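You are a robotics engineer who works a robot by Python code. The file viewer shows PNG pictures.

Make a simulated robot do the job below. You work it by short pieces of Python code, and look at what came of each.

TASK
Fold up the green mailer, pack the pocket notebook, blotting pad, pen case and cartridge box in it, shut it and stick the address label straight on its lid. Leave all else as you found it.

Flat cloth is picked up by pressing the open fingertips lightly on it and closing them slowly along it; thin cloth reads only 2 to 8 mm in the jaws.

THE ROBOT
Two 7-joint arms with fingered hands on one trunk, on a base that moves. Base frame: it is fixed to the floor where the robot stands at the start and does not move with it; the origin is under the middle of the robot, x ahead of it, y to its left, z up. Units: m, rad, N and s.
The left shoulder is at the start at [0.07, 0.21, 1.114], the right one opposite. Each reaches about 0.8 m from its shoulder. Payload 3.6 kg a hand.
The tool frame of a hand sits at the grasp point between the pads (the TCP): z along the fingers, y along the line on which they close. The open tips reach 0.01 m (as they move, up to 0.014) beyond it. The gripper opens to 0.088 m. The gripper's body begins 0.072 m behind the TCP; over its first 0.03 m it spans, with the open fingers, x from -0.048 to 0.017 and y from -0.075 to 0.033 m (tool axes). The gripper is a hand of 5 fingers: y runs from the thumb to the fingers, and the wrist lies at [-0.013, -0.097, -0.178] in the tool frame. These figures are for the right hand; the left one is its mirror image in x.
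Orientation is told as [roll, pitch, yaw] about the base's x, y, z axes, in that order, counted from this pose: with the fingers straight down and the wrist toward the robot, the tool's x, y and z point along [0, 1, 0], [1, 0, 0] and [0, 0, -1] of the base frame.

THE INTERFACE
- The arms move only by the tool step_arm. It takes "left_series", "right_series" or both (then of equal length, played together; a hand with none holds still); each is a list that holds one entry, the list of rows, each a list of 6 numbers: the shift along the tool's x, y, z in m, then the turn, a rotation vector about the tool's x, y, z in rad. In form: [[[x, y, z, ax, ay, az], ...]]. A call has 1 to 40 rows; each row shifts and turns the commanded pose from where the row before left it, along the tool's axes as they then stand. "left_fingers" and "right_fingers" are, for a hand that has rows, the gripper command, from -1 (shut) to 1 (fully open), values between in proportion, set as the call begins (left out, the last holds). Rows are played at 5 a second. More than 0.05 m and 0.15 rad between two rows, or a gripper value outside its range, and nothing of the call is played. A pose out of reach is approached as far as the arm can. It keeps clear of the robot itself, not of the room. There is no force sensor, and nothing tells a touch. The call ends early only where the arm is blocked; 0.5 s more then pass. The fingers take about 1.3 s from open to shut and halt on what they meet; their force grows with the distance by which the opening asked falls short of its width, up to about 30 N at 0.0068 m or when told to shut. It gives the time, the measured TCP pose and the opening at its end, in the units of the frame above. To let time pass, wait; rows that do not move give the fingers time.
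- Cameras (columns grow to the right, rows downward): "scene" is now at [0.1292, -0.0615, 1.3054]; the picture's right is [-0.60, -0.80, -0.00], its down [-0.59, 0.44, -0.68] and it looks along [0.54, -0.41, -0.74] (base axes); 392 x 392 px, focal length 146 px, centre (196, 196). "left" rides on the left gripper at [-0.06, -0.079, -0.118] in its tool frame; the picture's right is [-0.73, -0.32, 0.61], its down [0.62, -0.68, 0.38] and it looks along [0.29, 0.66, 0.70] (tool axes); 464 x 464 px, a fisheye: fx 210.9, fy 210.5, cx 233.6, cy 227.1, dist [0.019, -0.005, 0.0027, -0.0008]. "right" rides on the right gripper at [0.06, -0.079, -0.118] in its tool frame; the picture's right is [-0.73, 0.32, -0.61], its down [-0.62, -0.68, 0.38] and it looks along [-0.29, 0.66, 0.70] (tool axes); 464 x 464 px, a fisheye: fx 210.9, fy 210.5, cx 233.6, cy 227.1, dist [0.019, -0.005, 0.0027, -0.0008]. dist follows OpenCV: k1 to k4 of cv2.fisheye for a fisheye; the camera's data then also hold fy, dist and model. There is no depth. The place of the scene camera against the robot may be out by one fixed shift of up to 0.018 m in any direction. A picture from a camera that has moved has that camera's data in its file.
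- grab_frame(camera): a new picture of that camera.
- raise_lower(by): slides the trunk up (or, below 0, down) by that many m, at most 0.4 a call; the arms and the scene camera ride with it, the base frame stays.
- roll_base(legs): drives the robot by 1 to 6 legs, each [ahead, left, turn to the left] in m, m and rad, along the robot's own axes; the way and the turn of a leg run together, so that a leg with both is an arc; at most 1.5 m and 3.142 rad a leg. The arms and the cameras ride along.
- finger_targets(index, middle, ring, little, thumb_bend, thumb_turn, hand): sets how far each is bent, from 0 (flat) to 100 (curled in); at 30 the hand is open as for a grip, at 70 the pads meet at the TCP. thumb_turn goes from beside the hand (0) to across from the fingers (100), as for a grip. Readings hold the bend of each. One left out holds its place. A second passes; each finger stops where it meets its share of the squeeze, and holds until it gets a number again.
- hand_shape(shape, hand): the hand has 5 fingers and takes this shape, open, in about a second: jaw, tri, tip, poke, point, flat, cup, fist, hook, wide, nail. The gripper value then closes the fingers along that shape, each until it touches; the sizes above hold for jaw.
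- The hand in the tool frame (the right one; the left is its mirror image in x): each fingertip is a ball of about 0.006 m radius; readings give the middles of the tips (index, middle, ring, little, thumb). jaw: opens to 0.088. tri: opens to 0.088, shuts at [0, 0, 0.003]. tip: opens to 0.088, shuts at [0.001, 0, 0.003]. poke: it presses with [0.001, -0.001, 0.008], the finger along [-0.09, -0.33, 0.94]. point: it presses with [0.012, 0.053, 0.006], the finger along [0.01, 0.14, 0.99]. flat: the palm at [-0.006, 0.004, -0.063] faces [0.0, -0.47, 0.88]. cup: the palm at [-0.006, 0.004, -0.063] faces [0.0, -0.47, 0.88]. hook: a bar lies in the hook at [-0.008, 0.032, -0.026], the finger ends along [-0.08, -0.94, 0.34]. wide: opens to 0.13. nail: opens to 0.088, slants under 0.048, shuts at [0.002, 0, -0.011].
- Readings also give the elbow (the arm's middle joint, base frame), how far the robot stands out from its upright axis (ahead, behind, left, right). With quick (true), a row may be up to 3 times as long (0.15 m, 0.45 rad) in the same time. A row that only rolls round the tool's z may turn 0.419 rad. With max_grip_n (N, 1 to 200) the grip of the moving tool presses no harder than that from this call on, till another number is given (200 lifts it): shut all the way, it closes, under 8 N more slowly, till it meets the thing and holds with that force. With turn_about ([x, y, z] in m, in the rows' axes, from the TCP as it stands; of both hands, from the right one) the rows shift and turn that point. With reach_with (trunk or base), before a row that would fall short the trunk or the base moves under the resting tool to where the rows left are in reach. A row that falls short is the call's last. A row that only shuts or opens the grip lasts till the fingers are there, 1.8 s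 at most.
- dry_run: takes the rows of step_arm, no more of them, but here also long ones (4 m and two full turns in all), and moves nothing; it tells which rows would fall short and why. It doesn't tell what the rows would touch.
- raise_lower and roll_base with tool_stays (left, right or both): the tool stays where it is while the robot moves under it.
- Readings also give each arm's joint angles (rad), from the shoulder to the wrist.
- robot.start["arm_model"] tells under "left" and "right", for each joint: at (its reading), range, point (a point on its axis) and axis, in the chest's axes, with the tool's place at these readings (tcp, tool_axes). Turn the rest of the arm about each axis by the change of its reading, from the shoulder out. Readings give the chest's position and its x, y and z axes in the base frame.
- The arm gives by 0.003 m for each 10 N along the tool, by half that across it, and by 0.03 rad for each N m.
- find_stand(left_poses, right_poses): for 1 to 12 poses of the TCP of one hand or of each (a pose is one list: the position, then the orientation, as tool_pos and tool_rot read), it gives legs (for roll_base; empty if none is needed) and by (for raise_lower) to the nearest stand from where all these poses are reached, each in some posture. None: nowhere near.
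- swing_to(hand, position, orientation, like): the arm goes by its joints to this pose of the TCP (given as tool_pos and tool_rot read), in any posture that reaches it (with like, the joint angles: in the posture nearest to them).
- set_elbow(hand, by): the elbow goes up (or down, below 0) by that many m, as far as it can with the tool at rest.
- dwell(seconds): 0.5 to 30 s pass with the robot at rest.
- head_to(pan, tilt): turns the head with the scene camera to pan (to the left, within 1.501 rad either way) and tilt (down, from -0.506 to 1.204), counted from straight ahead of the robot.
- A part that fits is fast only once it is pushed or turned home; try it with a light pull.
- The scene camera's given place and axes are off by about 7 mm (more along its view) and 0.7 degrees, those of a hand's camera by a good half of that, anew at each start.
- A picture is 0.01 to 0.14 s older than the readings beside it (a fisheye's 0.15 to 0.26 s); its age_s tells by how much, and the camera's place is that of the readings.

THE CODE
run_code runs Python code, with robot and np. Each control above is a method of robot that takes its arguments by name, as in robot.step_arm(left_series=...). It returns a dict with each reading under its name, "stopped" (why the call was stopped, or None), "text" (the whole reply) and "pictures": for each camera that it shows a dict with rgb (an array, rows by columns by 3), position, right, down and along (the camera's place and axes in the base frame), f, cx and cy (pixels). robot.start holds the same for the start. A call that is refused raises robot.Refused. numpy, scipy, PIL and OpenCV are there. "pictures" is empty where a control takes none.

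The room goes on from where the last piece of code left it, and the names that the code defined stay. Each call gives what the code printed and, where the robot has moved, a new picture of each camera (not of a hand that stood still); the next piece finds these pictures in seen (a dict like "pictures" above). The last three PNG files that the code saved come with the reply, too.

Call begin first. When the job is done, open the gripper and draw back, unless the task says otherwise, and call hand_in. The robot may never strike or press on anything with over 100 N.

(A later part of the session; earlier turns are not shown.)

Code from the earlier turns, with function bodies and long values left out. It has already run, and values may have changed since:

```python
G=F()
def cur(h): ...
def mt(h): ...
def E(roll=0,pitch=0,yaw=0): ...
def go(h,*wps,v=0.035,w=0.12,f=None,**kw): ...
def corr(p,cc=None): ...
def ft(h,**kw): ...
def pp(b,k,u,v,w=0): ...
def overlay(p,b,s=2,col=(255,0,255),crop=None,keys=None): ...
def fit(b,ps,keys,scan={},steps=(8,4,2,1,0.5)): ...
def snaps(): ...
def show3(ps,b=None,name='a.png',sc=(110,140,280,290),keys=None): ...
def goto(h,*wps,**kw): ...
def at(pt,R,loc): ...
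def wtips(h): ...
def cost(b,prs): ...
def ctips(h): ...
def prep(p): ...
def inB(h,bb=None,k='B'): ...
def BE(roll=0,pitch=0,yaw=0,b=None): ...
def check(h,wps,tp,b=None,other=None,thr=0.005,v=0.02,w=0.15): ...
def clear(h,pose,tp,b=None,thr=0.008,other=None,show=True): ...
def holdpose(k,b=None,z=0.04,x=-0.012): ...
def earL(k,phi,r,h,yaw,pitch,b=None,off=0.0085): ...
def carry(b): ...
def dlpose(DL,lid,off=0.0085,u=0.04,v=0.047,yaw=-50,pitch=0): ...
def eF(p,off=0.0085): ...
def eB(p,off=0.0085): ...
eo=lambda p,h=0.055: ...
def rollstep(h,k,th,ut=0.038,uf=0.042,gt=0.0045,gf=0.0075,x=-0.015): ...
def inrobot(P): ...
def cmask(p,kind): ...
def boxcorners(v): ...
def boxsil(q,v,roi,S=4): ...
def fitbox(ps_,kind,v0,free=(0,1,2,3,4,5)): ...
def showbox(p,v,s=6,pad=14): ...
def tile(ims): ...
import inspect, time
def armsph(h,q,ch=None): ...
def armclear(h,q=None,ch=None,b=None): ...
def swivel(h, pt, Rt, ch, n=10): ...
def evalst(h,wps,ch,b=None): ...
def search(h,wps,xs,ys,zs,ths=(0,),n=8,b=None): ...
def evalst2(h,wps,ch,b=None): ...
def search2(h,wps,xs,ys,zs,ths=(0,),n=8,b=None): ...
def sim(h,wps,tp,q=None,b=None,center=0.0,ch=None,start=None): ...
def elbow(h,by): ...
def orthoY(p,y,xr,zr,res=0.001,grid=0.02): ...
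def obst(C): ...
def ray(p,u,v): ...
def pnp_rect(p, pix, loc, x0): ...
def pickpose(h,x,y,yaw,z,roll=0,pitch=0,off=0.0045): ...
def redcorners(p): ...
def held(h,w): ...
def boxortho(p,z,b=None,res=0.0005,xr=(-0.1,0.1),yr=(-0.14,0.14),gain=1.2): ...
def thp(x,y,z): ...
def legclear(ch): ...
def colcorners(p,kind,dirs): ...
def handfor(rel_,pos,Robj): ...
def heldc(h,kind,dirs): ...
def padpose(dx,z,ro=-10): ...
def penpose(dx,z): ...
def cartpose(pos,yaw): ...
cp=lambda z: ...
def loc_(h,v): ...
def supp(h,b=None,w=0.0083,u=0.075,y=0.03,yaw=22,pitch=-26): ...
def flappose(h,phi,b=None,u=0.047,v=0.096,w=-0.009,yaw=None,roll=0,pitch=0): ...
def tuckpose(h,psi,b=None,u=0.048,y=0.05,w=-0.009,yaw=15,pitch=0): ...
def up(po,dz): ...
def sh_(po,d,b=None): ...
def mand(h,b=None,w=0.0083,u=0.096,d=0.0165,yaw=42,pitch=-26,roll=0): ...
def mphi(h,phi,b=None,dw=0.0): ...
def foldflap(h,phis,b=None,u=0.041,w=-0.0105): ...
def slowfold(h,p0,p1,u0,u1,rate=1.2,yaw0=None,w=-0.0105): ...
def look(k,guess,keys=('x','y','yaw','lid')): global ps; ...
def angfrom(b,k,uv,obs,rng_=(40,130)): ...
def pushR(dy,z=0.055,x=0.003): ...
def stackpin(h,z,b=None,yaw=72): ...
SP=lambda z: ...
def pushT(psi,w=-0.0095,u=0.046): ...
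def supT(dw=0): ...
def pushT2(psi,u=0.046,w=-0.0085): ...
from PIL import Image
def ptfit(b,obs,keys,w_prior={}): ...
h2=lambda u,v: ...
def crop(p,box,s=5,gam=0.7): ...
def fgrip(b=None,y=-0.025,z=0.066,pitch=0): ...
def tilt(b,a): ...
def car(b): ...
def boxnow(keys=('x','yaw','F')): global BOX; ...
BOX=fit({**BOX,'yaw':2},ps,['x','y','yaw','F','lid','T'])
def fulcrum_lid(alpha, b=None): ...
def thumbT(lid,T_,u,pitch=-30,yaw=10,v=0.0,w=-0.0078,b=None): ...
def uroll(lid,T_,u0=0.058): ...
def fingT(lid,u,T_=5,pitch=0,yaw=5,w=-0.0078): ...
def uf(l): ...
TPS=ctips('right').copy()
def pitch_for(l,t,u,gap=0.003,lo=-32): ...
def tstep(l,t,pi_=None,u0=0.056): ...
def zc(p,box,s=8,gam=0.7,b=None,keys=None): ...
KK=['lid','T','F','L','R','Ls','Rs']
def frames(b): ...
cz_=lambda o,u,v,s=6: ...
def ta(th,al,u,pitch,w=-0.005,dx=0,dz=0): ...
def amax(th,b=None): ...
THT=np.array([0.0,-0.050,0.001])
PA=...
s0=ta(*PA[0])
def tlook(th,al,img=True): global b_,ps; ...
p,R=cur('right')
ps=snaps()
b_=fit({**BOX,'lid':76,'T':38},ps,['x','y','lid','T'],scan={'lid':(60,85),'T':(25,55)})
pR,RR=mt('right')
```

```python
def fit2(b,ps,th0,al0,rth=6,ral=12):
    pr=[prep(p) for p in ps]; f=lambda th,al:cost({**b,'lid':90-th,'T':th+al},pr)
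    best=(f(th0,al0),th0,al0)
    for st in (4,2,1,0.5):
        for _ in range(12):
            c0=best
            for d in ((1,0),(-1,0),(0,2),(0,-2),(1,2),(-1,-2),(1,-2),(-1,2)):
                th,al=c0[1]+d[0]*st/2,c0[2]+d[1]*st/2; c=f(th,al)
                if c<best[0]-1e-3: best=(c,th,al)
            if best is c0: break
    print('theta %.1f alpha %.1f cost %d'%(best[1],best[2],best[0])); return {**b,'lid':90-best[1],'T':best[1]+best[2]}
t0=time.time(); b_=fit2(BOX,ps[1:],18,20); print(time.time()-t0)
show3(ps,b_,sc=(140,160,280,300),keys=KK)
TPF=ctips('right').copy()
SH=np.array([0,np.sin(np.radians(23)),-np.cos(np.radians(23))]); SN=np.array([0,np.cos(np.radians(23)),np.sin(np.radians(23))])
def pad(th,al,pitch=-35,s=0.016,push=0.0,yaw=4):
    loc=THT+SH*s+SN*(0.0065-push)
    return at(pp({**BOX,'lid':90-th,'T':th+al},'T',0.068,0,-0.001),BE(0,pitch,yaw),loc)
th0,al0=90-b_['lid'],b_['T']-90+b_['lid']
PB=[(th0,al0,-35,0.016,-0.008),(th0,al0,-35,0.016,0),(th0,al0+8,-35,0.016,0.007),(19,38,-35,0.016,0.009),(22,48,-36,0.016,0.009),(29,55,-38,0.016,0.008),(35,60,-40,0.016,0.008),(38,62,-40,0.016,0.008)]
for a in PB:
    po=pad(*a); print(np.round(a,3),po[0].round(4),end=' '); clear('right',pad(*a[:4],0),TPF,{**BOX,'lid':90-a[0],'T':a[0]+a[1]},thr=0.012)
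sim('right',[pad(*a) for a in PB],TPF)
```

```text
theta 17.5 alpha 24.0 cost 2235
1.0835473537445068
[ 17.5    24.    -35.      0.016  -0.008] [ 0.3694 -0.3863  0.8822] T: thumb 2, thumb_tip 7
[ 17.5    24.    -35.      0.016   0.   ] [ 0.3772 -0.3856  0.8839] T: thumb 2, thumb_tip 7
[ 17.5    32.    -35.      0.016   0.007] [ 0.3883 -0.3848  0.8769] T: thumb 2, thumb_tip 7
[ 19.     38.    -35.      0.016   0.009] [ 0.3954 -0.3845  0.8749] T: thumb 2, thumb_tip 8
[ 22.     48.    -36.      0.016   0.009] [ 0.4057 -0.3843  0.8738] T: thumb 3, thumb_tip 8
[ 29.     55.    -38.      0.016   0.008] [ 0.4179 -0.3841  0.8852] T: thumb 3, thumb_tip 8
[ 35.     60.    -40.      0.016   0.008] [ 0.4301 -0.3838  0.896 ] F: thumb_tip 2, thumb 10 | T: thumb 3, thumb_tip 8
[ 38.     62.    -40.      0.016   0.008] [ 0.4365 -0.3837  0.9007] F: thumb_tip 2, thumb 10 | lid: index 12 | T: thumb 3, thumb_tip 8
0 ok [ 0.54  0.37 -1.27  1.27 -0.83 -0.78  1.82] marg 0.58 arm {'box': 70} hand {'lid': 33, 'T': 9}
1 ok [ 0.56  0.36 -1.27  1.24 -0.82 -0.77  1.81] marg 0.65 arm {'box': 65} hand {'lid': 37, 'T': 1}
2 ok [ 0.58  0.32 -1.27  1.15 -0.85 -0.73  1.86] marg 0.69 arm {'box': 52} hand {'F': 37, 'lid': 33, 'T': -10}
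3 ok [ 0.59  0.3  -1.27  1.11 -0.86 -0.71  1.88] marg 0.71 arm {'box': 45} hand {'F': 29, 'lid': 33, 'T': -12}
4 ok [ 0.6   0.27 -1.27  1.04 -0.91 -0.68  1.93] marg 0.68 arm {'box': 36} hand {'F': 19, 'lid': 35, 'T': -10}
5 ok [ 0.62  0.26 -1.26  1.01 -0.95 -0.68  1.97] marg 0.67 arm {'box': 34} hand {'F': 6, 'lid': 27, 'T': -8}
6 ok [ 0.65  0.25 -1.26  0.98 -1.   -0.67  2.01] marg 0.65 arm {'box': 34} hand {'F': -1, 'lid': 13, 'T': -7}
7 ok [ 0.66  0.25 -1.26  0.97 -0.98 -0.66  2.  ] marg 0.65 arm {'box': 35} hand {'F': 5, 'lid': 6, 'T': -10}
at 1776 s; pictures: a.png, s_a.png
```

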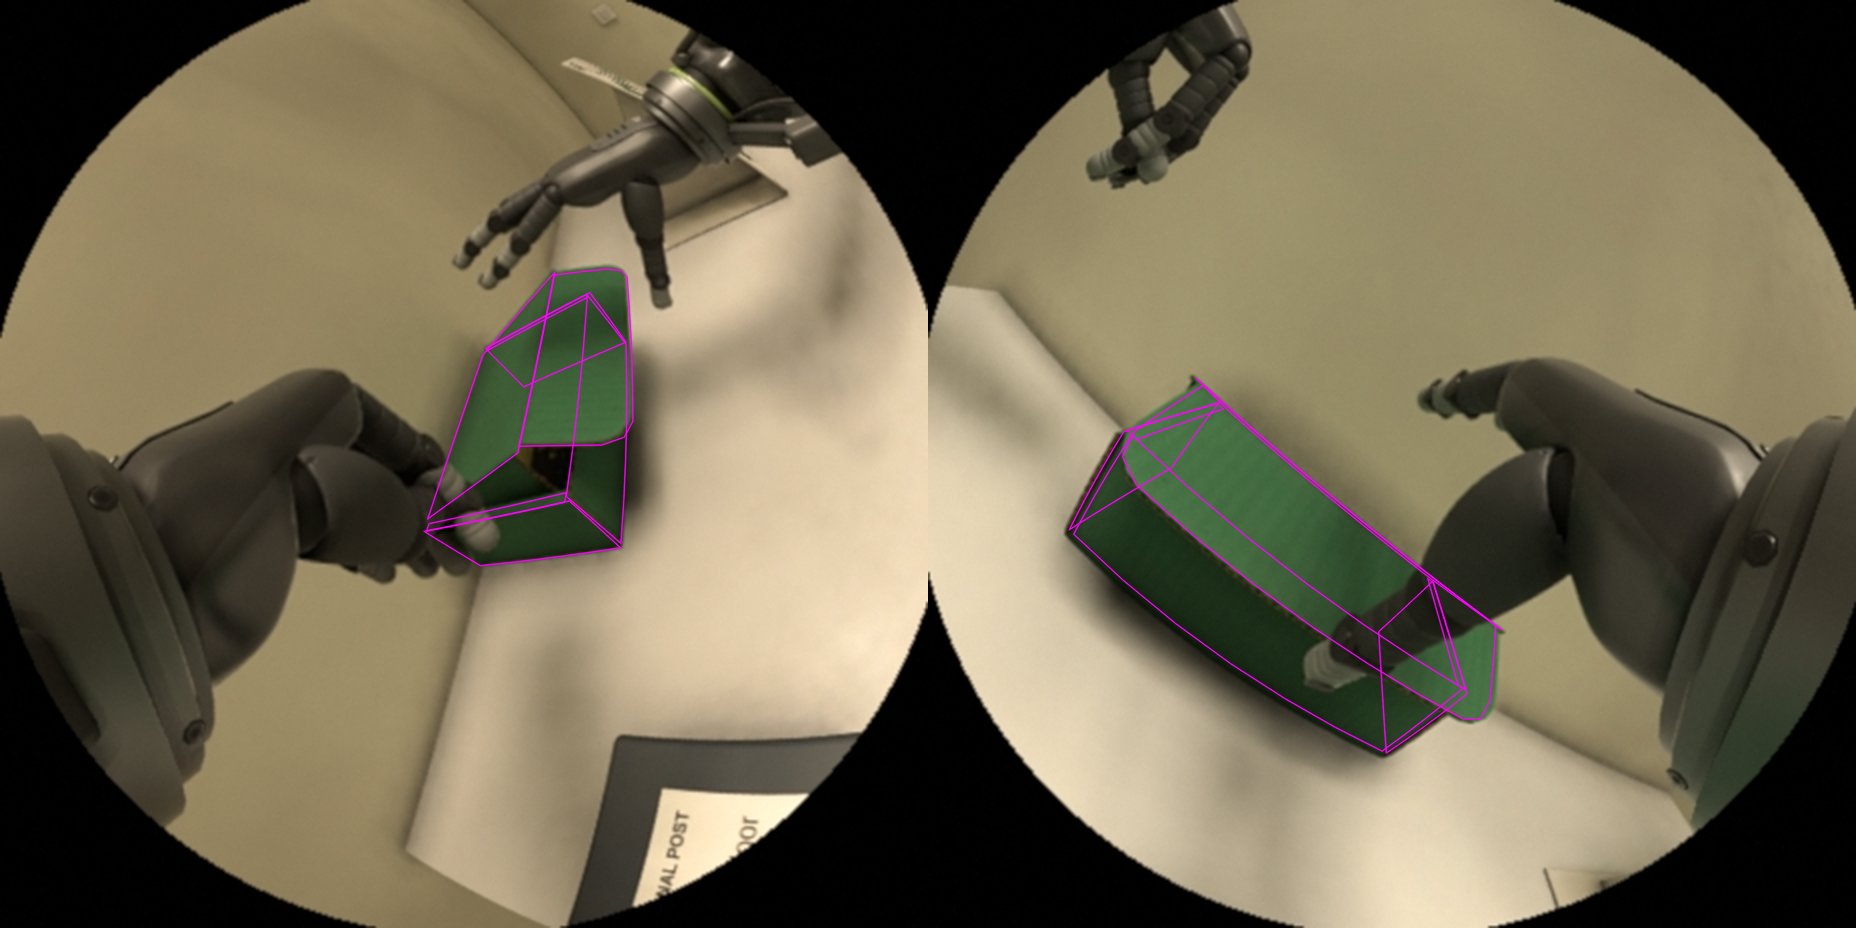

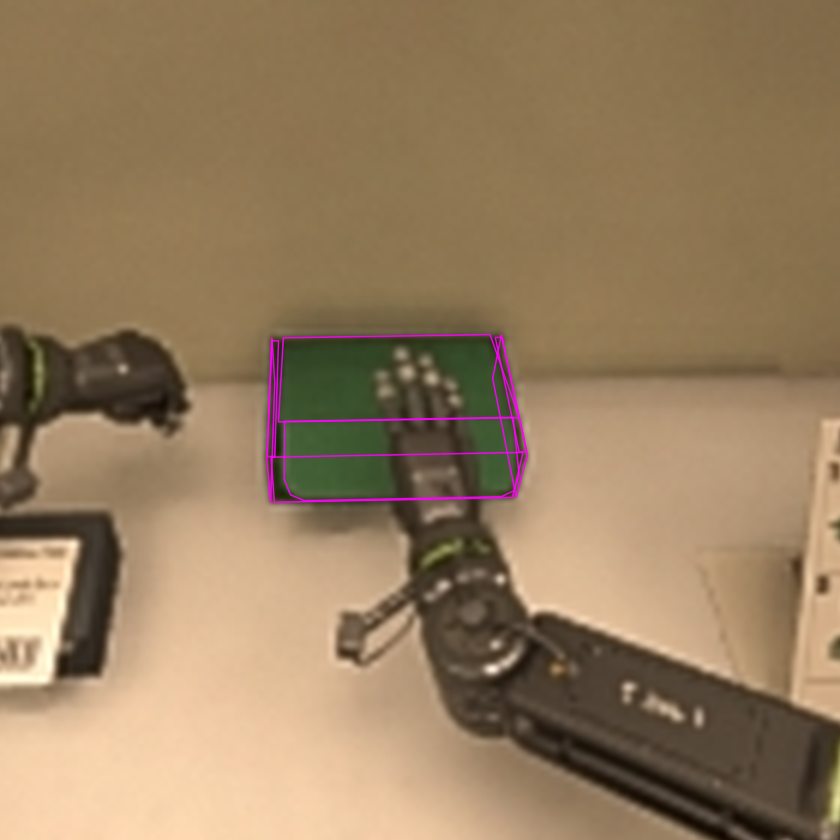

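```python
def tlook(th,al,img=True):
    global ps,b_
    ps=snaps(); b_=fit2(BOX,ps[1:],th,al)
    c=cur('right'); Mi=np.linalg.inv(frames(BOX)['base']); cm=(Mi@np.r_[c[0]+c[1]@THT,1])[:3]
    print('thumb in T',inB('right',b_,'T')[4].round(4),'act',inB('right',b_,'base')[4][[0,2]].round(4),'cmd',cm[[0,2]].round(4),'tip',ctips('right')[4],
      'tucktip',(Mi@np.r_[pp(b_,'T',0.068,0),1])[[0,2]].round(4))
    if img:
        Image.fromarray(np.hstack([zc(ps[2],(40,135,190,295),6),zc(ps[1],(200,135,350,295),6)])).save('c1.png')
        Image.fromarray(np.hstack([overlay(ps[1],b_,2,keys=KK),overlay(ps[2],b_,2,keys=KK)])).save('a.png')
goto('right',pad(th0,al0,-35,0.016,-0.02),pad(*PB[0]),v=0.01)
go('right',*[pad(*a) for a in PB[1:5]],v=0.0025,w=0.03)
tlook(22,46)
```

```text
right t-pos [ 0.3683 -0.3865  0.882 ] rpy [  0.1 -35.1   5. ] err mm [-1.1 -0.2 -0.2] rot err [ 0.1 -0.1 -0.3] w 0.1137 q [0.553, 0.374, -1.283, 1.271, -0.817, -0.794, 1.817] elb [ 0.02 -0.62  1.1 ]
right t-pos [ 0.4058 -0.3842  0.8731] rpy [  0.1 -36.    5. ] err mm [ 0.1  0.  -0.7] rot err [ 0.  -0.  -0.3] w 0.1185 q [0.606, 0.274, -1.264, 1.045, -0.901, -0.693, 1.92] elb [ 0.03 -0.58  1.11]
theta 24.5 alpha 46.5 cost 4998
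thumb in T [0.085  0.0016 0.0157] act [-0.102   0.0591] cmd [-0.0975  0.0611] tip [ 0.0012 -0.0544 -0.0006] tucktip [-0.1017  0.0822]
at 1782 s; pictures: scene, right, c1.png, a.png
```

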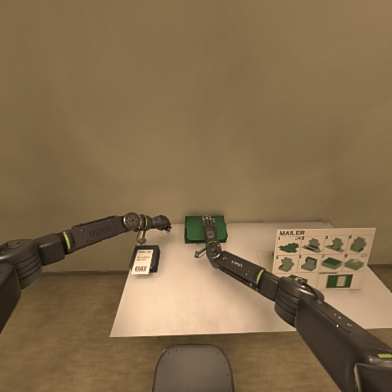

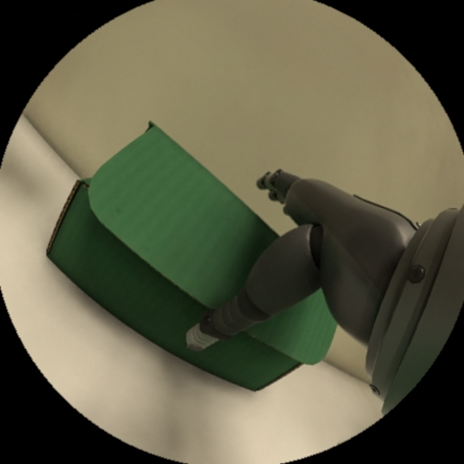

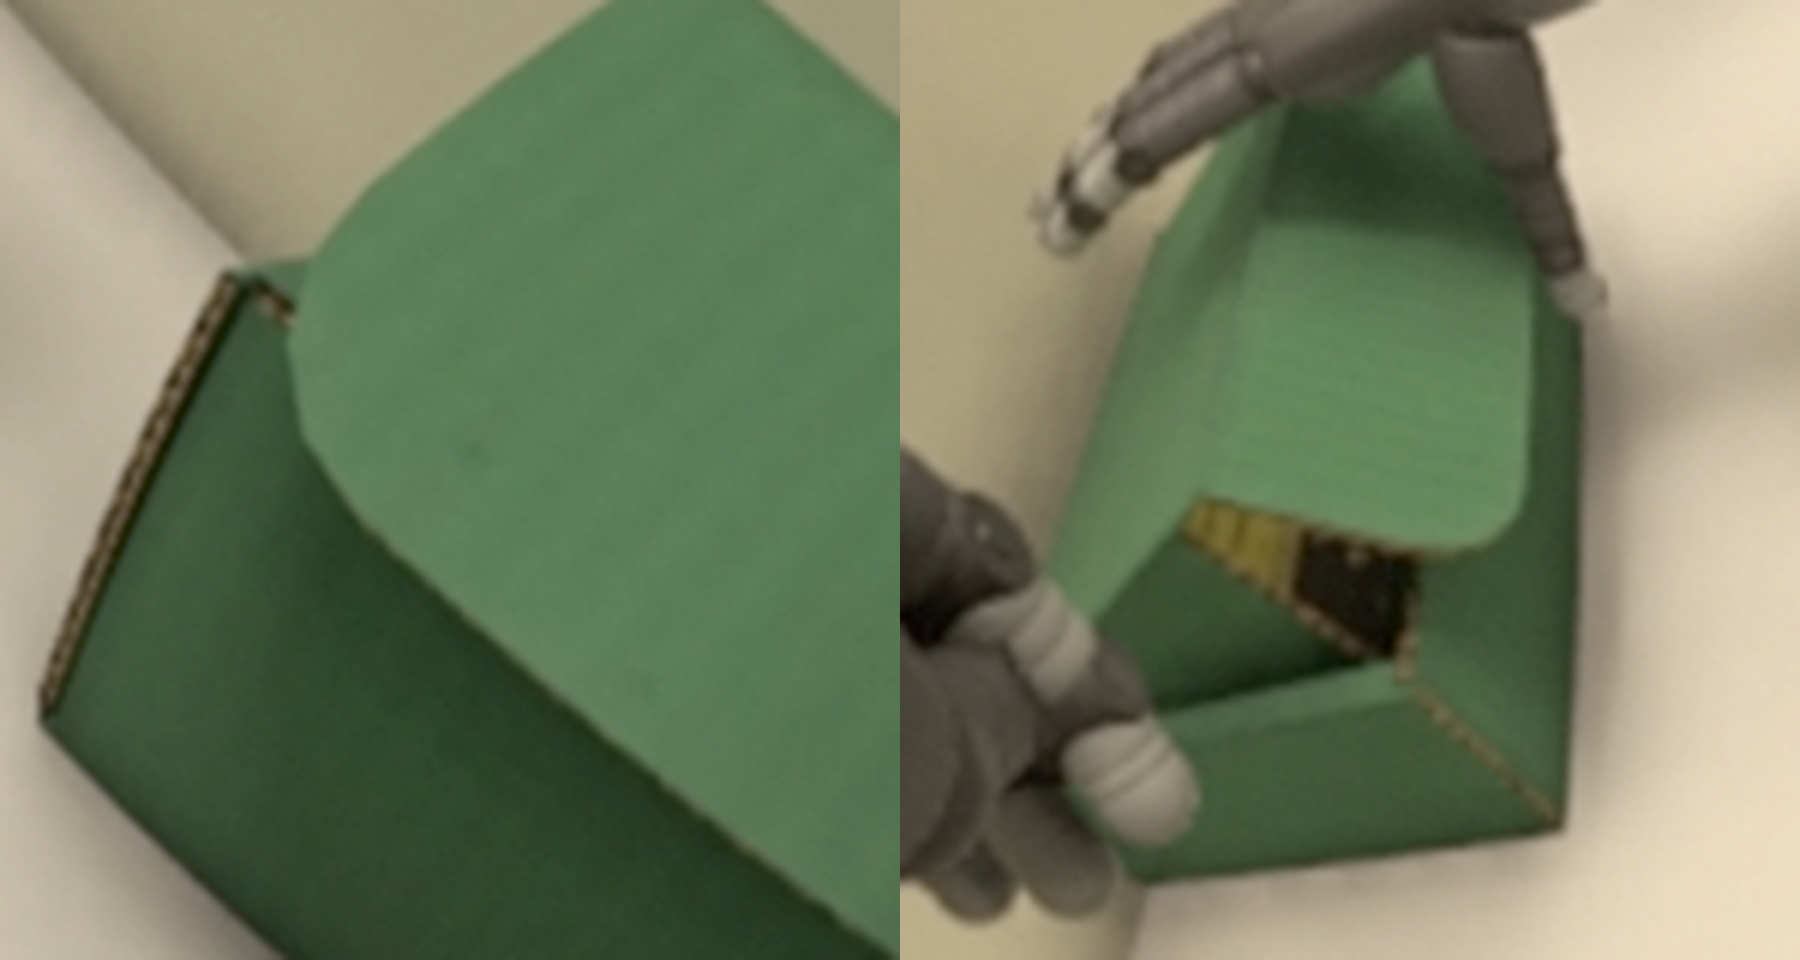

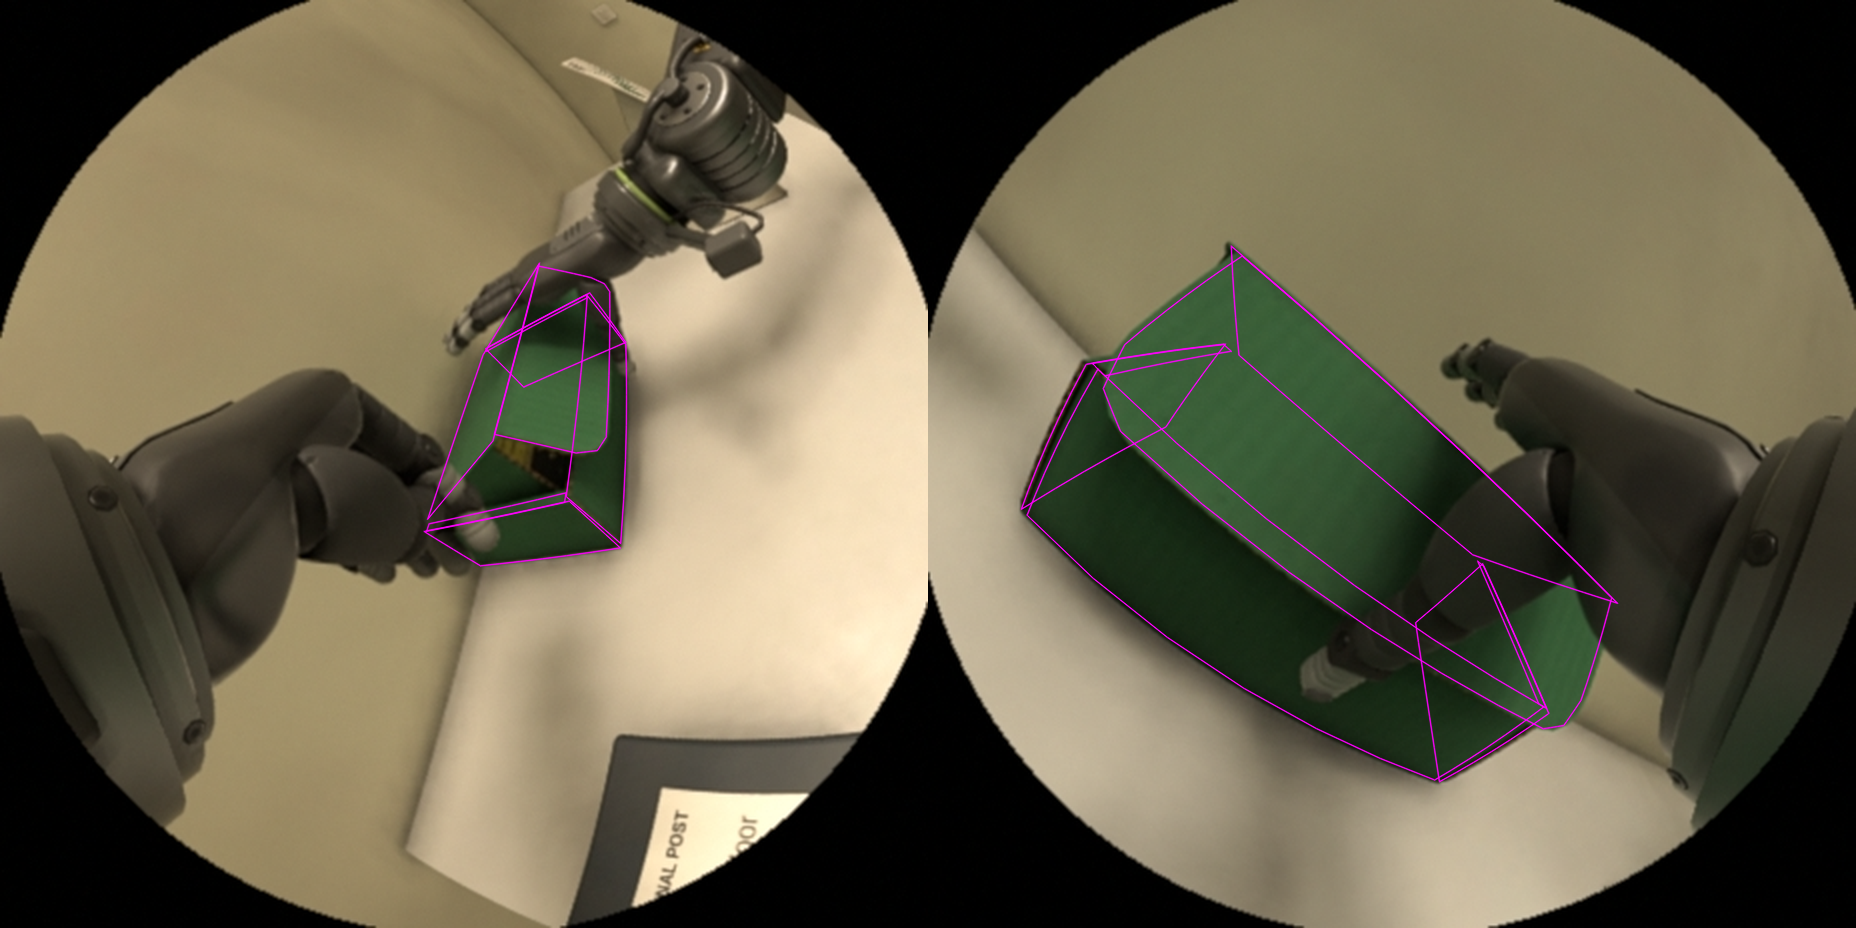

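```python
PC=[(24.5,46.5,-36,0.0225,0.009),(31,50,-37,0.0225,0.009),(38,51,-38,0.0225,0.009),(45,51,-39,0.0225,0.009)]
TPF=ctips('right').copy()
for a in PC:
    po=pad(*a); print(np.round(a,3),po[0].round(4),end=' '); clear('right',pad(*a[:4],0),TPF,{**BOX,'lid':90-a[0],'T':a[0]+a[1]},thr=0.014)
go('right',*[pad(*a) for a in PC[1:]],v=0.003,w=0.03)
tlook(45,50)
```

```text
[ 24.5    46.5   -36.      0.022   0.009] [ 0.4083 -0.3841  0.8743] T: thumb 8
[ 31.     50.    -37.      0.022   0.009] [ 0.4185 -0.3839  0.8863] T: thumb 8
[ 38.     51.    -38.      0.022   0.009] [ 0.4289 -0.3836  0.9005] F: thumb_tip 10 | lid: little 14 | T: thumb 8
[ 45.     51.    -39.      0.022   0.009] [ 0.4401 -0.3834  0.9141] F: thumb_tip 14 | T: thumb 8
right t-pos [ 0.4415 -0.3814  0.914 ] rpy [ -0.2 -39.    5.6] err mm [ 1.4  2.  -0.1] rot err [-0.1 -0.   0. ] w 0.1184 q [0.684, 0.264, -1.255, 1.028, -0.876, -0.67, 1.897] elb [ 0.05 -0.58  1.12]
theta 45.5 alpha 52.0 cost 8264
thumb in T [0.0824 0.0025 0.0169] act [-0.063   0.0981] cmd [-0.0615  0.0993] tip [ 0.0003 -0.0531  0.    ] tucktip [-0.0675  0.1198]
at 1786 s; pictures: scene, right, c1.png, a.png
```

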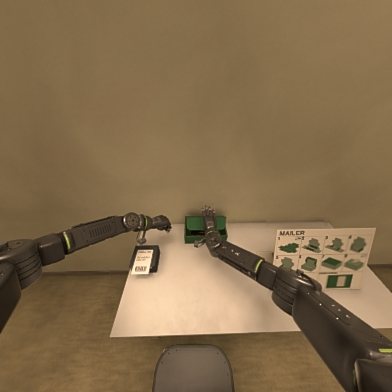

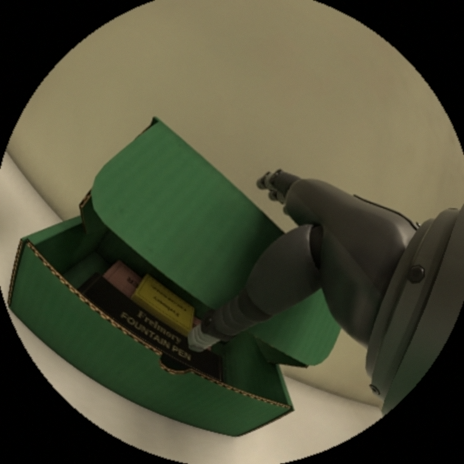

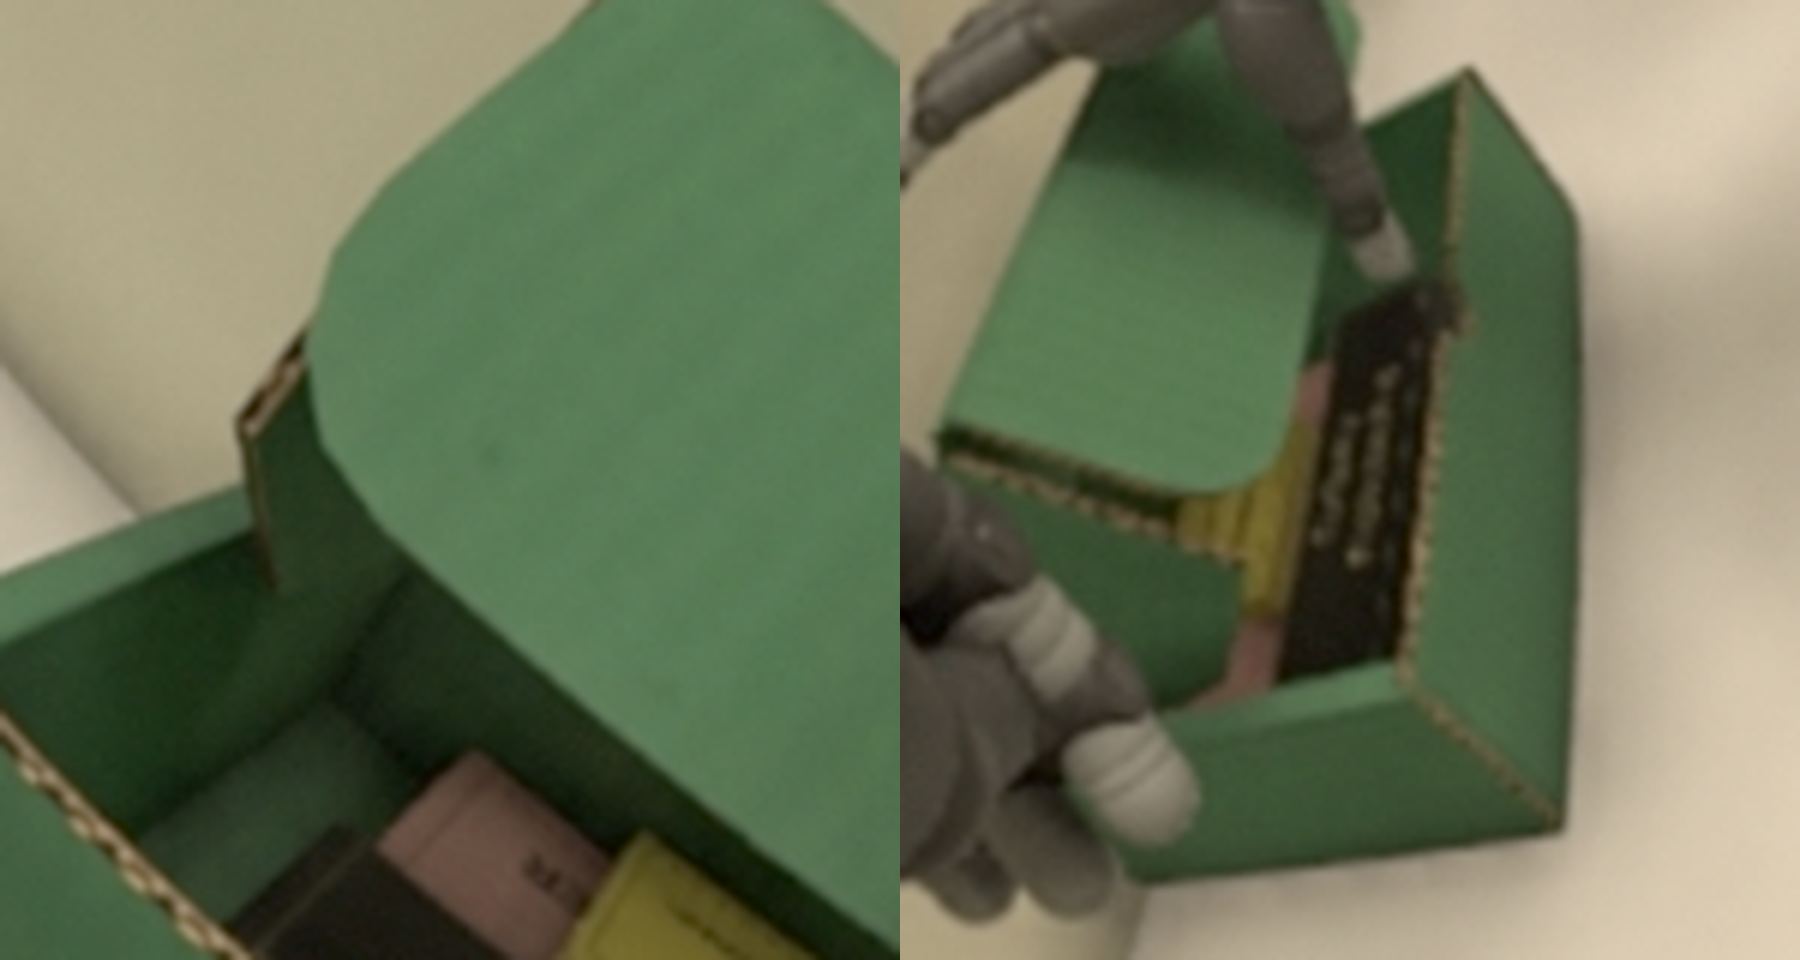

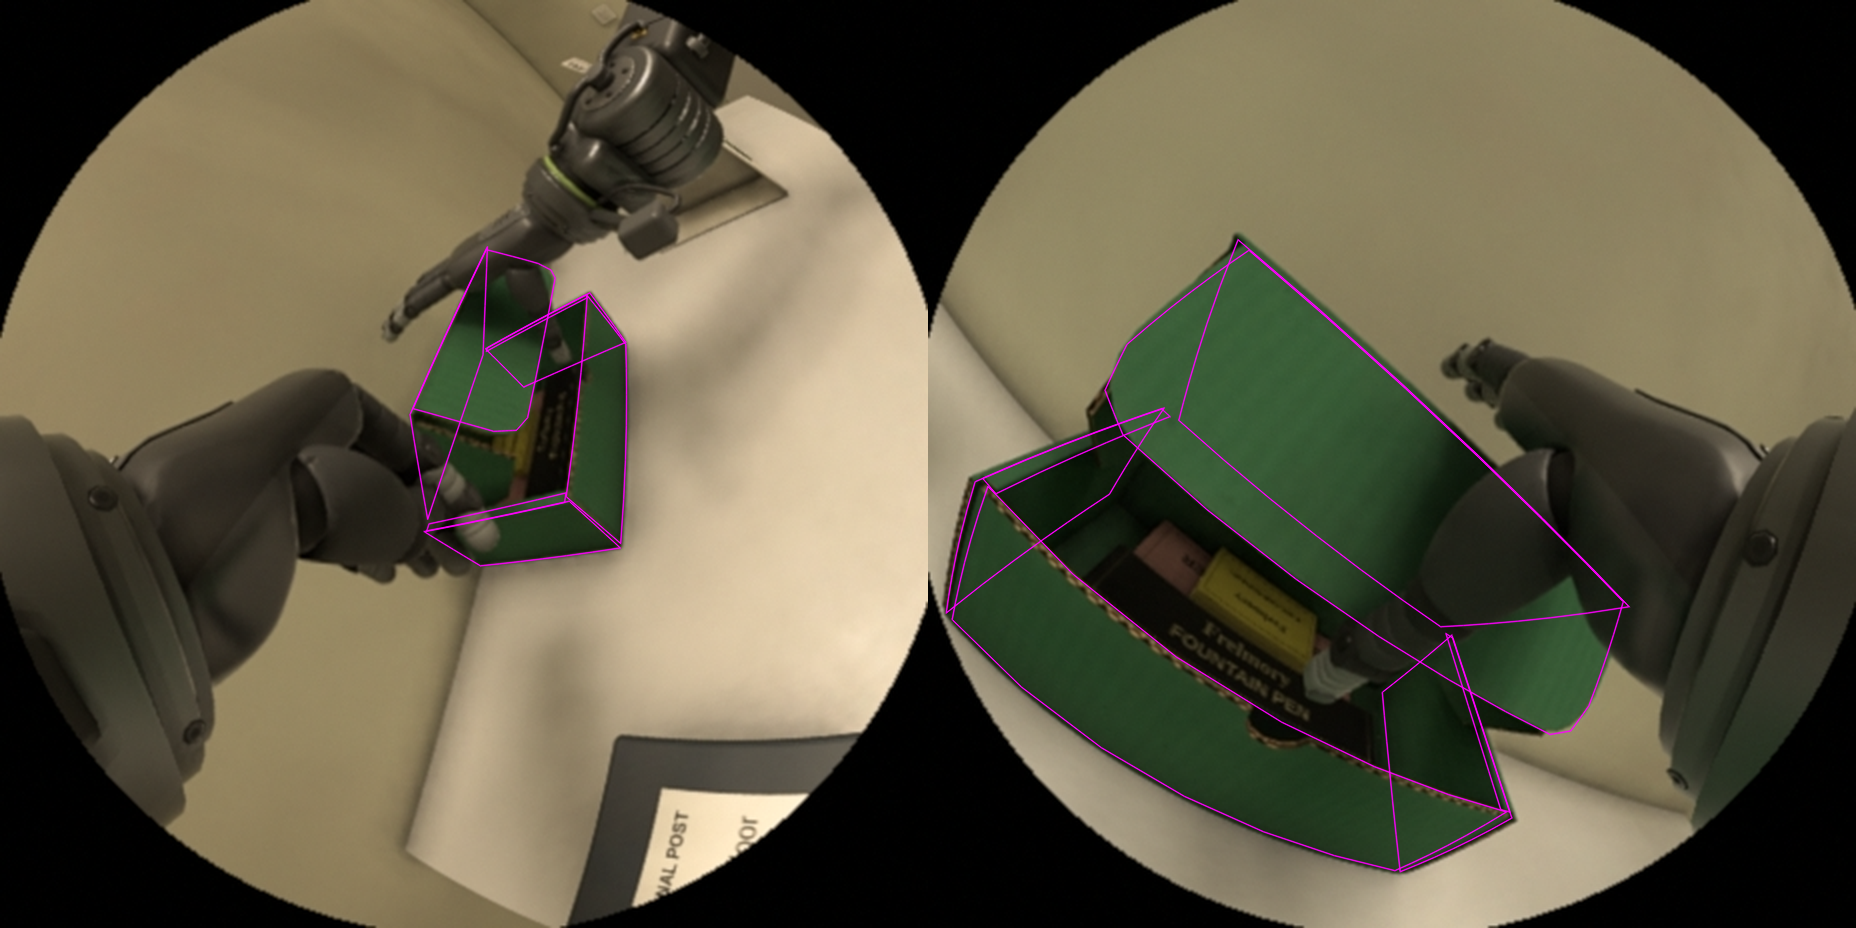

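```python
go('right',pad(43,42,-38,0.0225,0.007),pad(36,40,-37,0.0225,0.003),pad(31,40,-36,0.0225,-0.004),pad(31,40,-35,0.016,-0.025),v=0.006,w=0.04)
BOX.update(F=91)
tlook(30,45)
```

```text
right t-pos [ 0.3784 -0.3862  0.8916] rpy [ -0.2 -35.    5.5] err mm [ 2.2  1.1 -0.9] rot err [-0.1 -0.   0. ] w 0.1149 q [0.576, 0.379, -1.279, 1.279, -0.78, -0.784, 1.782] elb [ 0.02 -0.62  1.11]
theta 29.5 alpha 36.5 cost 5194
thumb in T [ 0.0988 -0.0005  0.0049] act [-0.1259  0.0798] cmd [-0.1277  0.0805] tip [ 0.0005 -0.0503  0.0006] tucktip [-0.104  0.102]
at 1790 s; pictures: scene, right, c1.png, a.png
```

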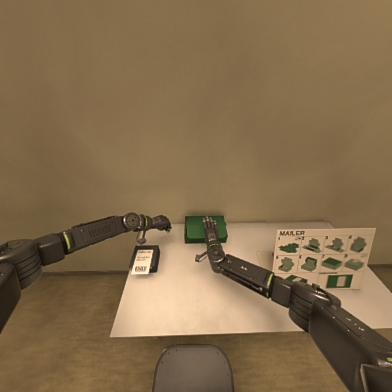

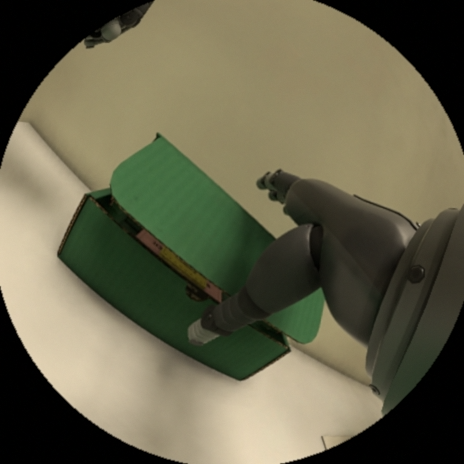

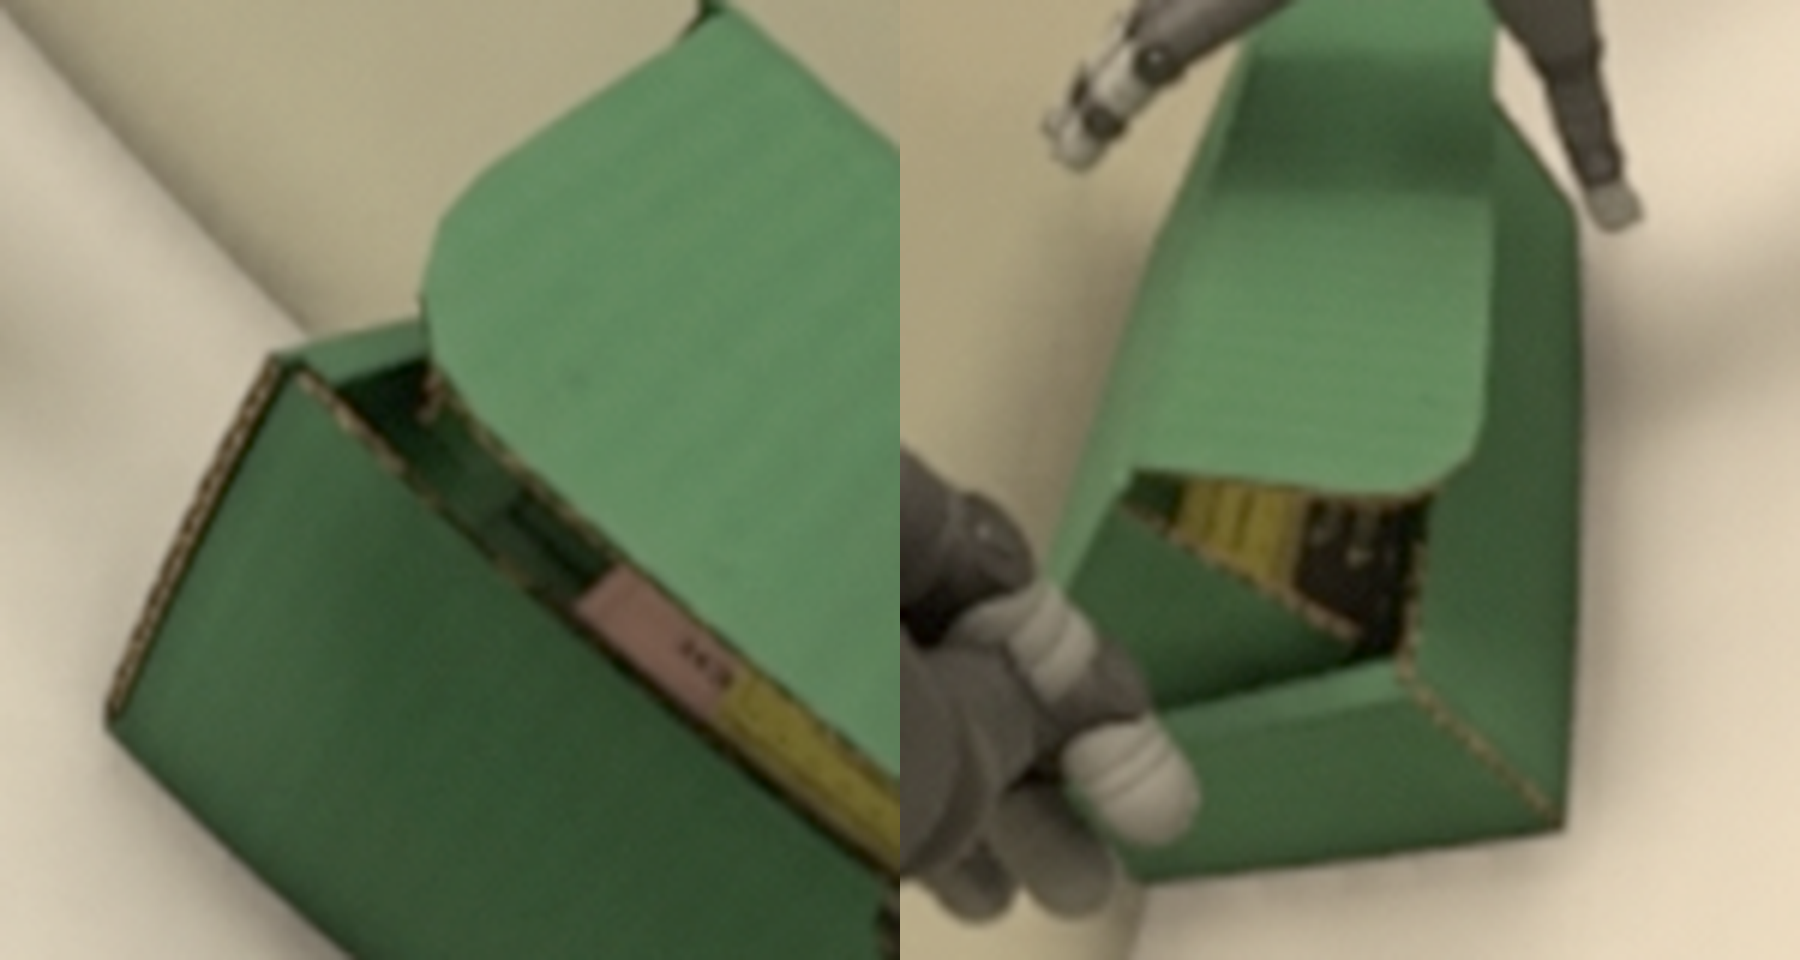

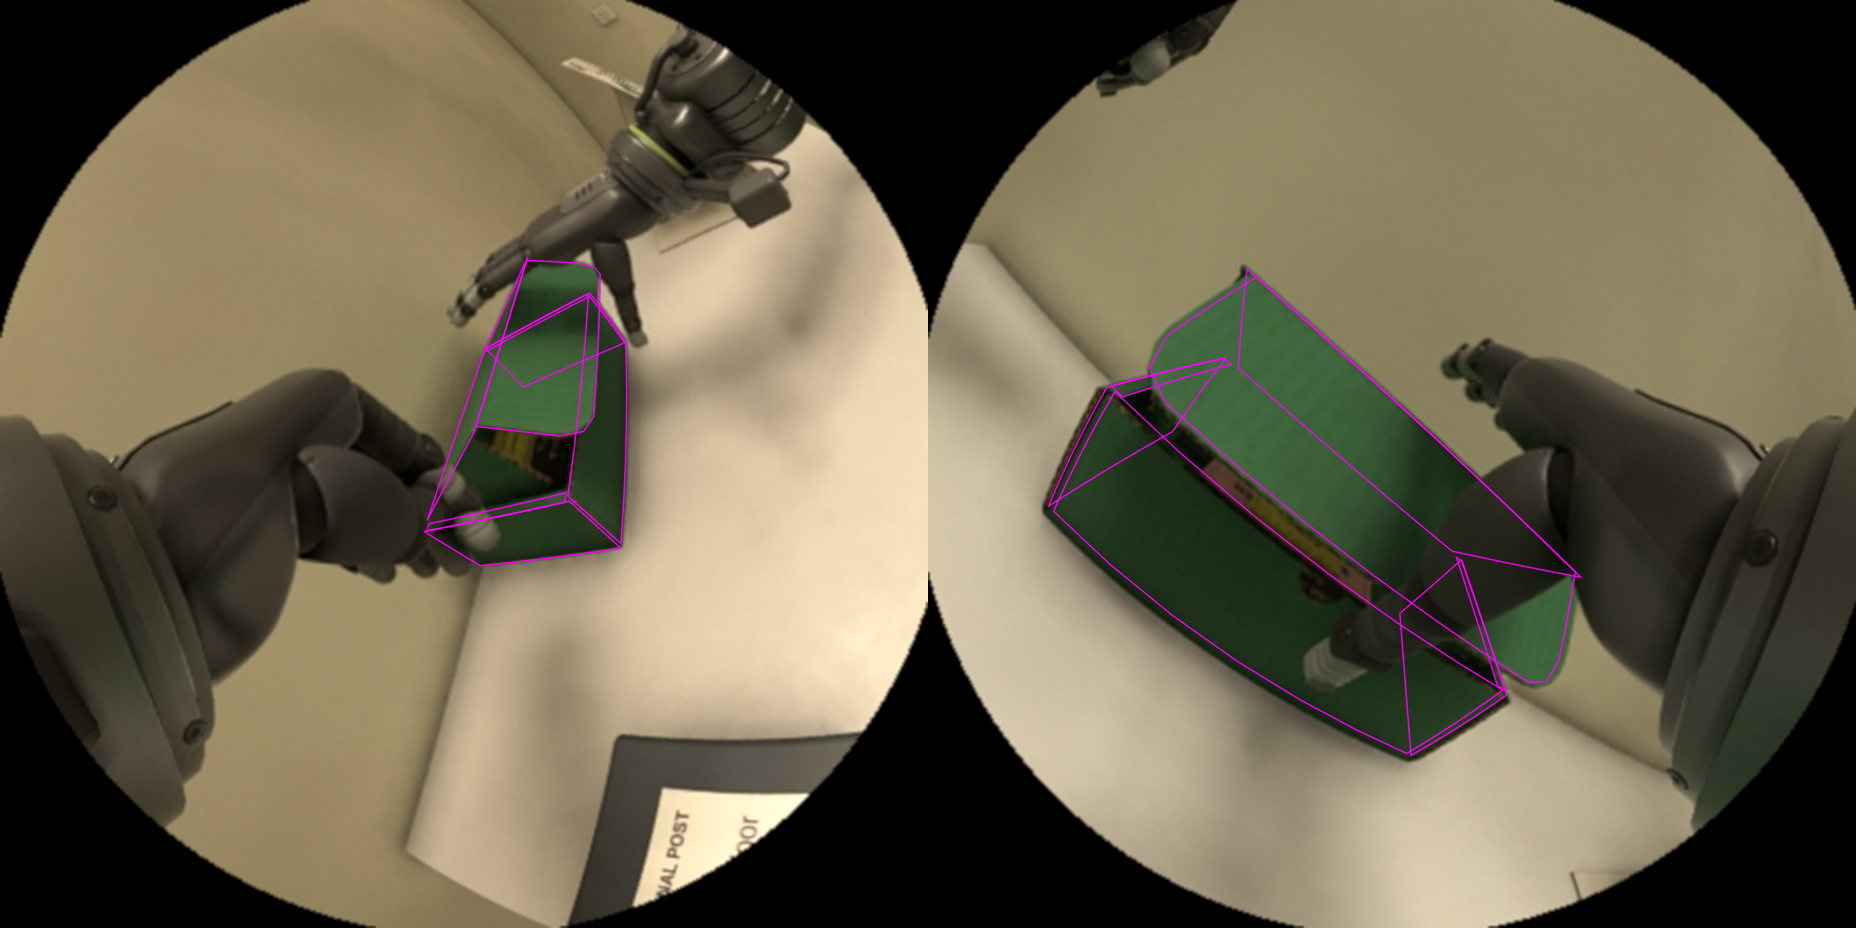

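```python
TPF=ctips('right').copy()
PD_=[(29.5,36.5,0.051,-34,-0.016),(29.5,36.5,0.051,-34,-0.006),(27,47,0.050,-35,-0.002),(27.5,57,0.0485,-35,0.0005),(30,64,0.0475,-35,0.0015),(32,71,0.0465,-35,0.002),(31.5,75,0.046,-35,0.002)]
for a in PD_:
    po=ta(*a); print(np.round(a,3),po[0].round(4),end=' '); clear('right',ta(*a[:4],-0.007),TPF,{**BOX,'lid':90-a[0],'T':a[0]+a[1]},thr=0.012)
p,R=cur('right'); s0=ta(*PD_[0])
wr=[(np.array([p[0],p[1],s0[0][2]+0.004]),s0[1]),s0]
check('right',wr,TPF,b_)
goto('right',*wr,v=0.01)
go('right',*[ta(*a) for a in PD_[1:]],v=0.003,w=0.03)
tlook(31,75)
```

```text
[ 29.5    36.5     0.051 -34.     -0.016] [ 0.4042 -0.3833  0.9363] T: thumb_tip -1, thumb 8
[ 29.5    36.5     0.051 -34.     -0.006] [ 0.4102 -0.3831  0.9282] T: thumb_tip -1, thumb 8
[ 27.     47.      0.05  -35.     -0.002] [ 0.4158 -0.383   0.9139] T: thumb_tip -1, thumb 8
[ 27.5    57.      0.048 -35.      0.   ] [ 0.4259 -0.3828  0.9092] T: thumb_tip -1, thumb 7
[ 30.     64.      0.048 -35.      0.002] [ 0.4354 -0.3825  0.9121] T: thumb_tip -1, thumb 7
[ 32.     71.      0.046 -35.      0.002] [ 0.4441 -0.3823  0.9151] T: thumb_tip -1, thumb 6
[ 31.5    75.      0.046 -35.      0.002] [ 0.4467 -0.3823  0.9137] T: thumb_tip -1, thumb 6
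right check: clear
right t-pos [ 0.4028 -0.3819  0.9353] rpy [ -0.1 -34.    7.5] err mm [-1.5  1.3 -1. ] rot err [-0.1  0.   0. ] w 0.1149 q [0.665, 0.412, -1.267, 1.356, -0.588, -0.761, 1.618] elb [ 0.04 -0.63  1.13]
right t-pos [ 0.4449 -0.3813  0.9145] rpy [ -0.4 -34.7   7.6] err mm [-1.8  1.   0.8] rot err [-0.4  0.3 -0.1] w 0.1203 q [0.719, 0.278, -1.255, 1.038, -0.705, -0.606, 1.756] elb [ 0.06 -0.59  1.13]
theta 30.0 alpha 75.5 cost 4432
thumb in T [ 0.0451  0.0016 -0.0047] act [-0.0645  0.101 ] cmd [-0.0568  0.1017] tip [ 0.0013 -0.0556 -0.0008] tucktip [-0.0658  0.0777]
at 1797 s; pictures: scene, right, c1.png, a.png
```

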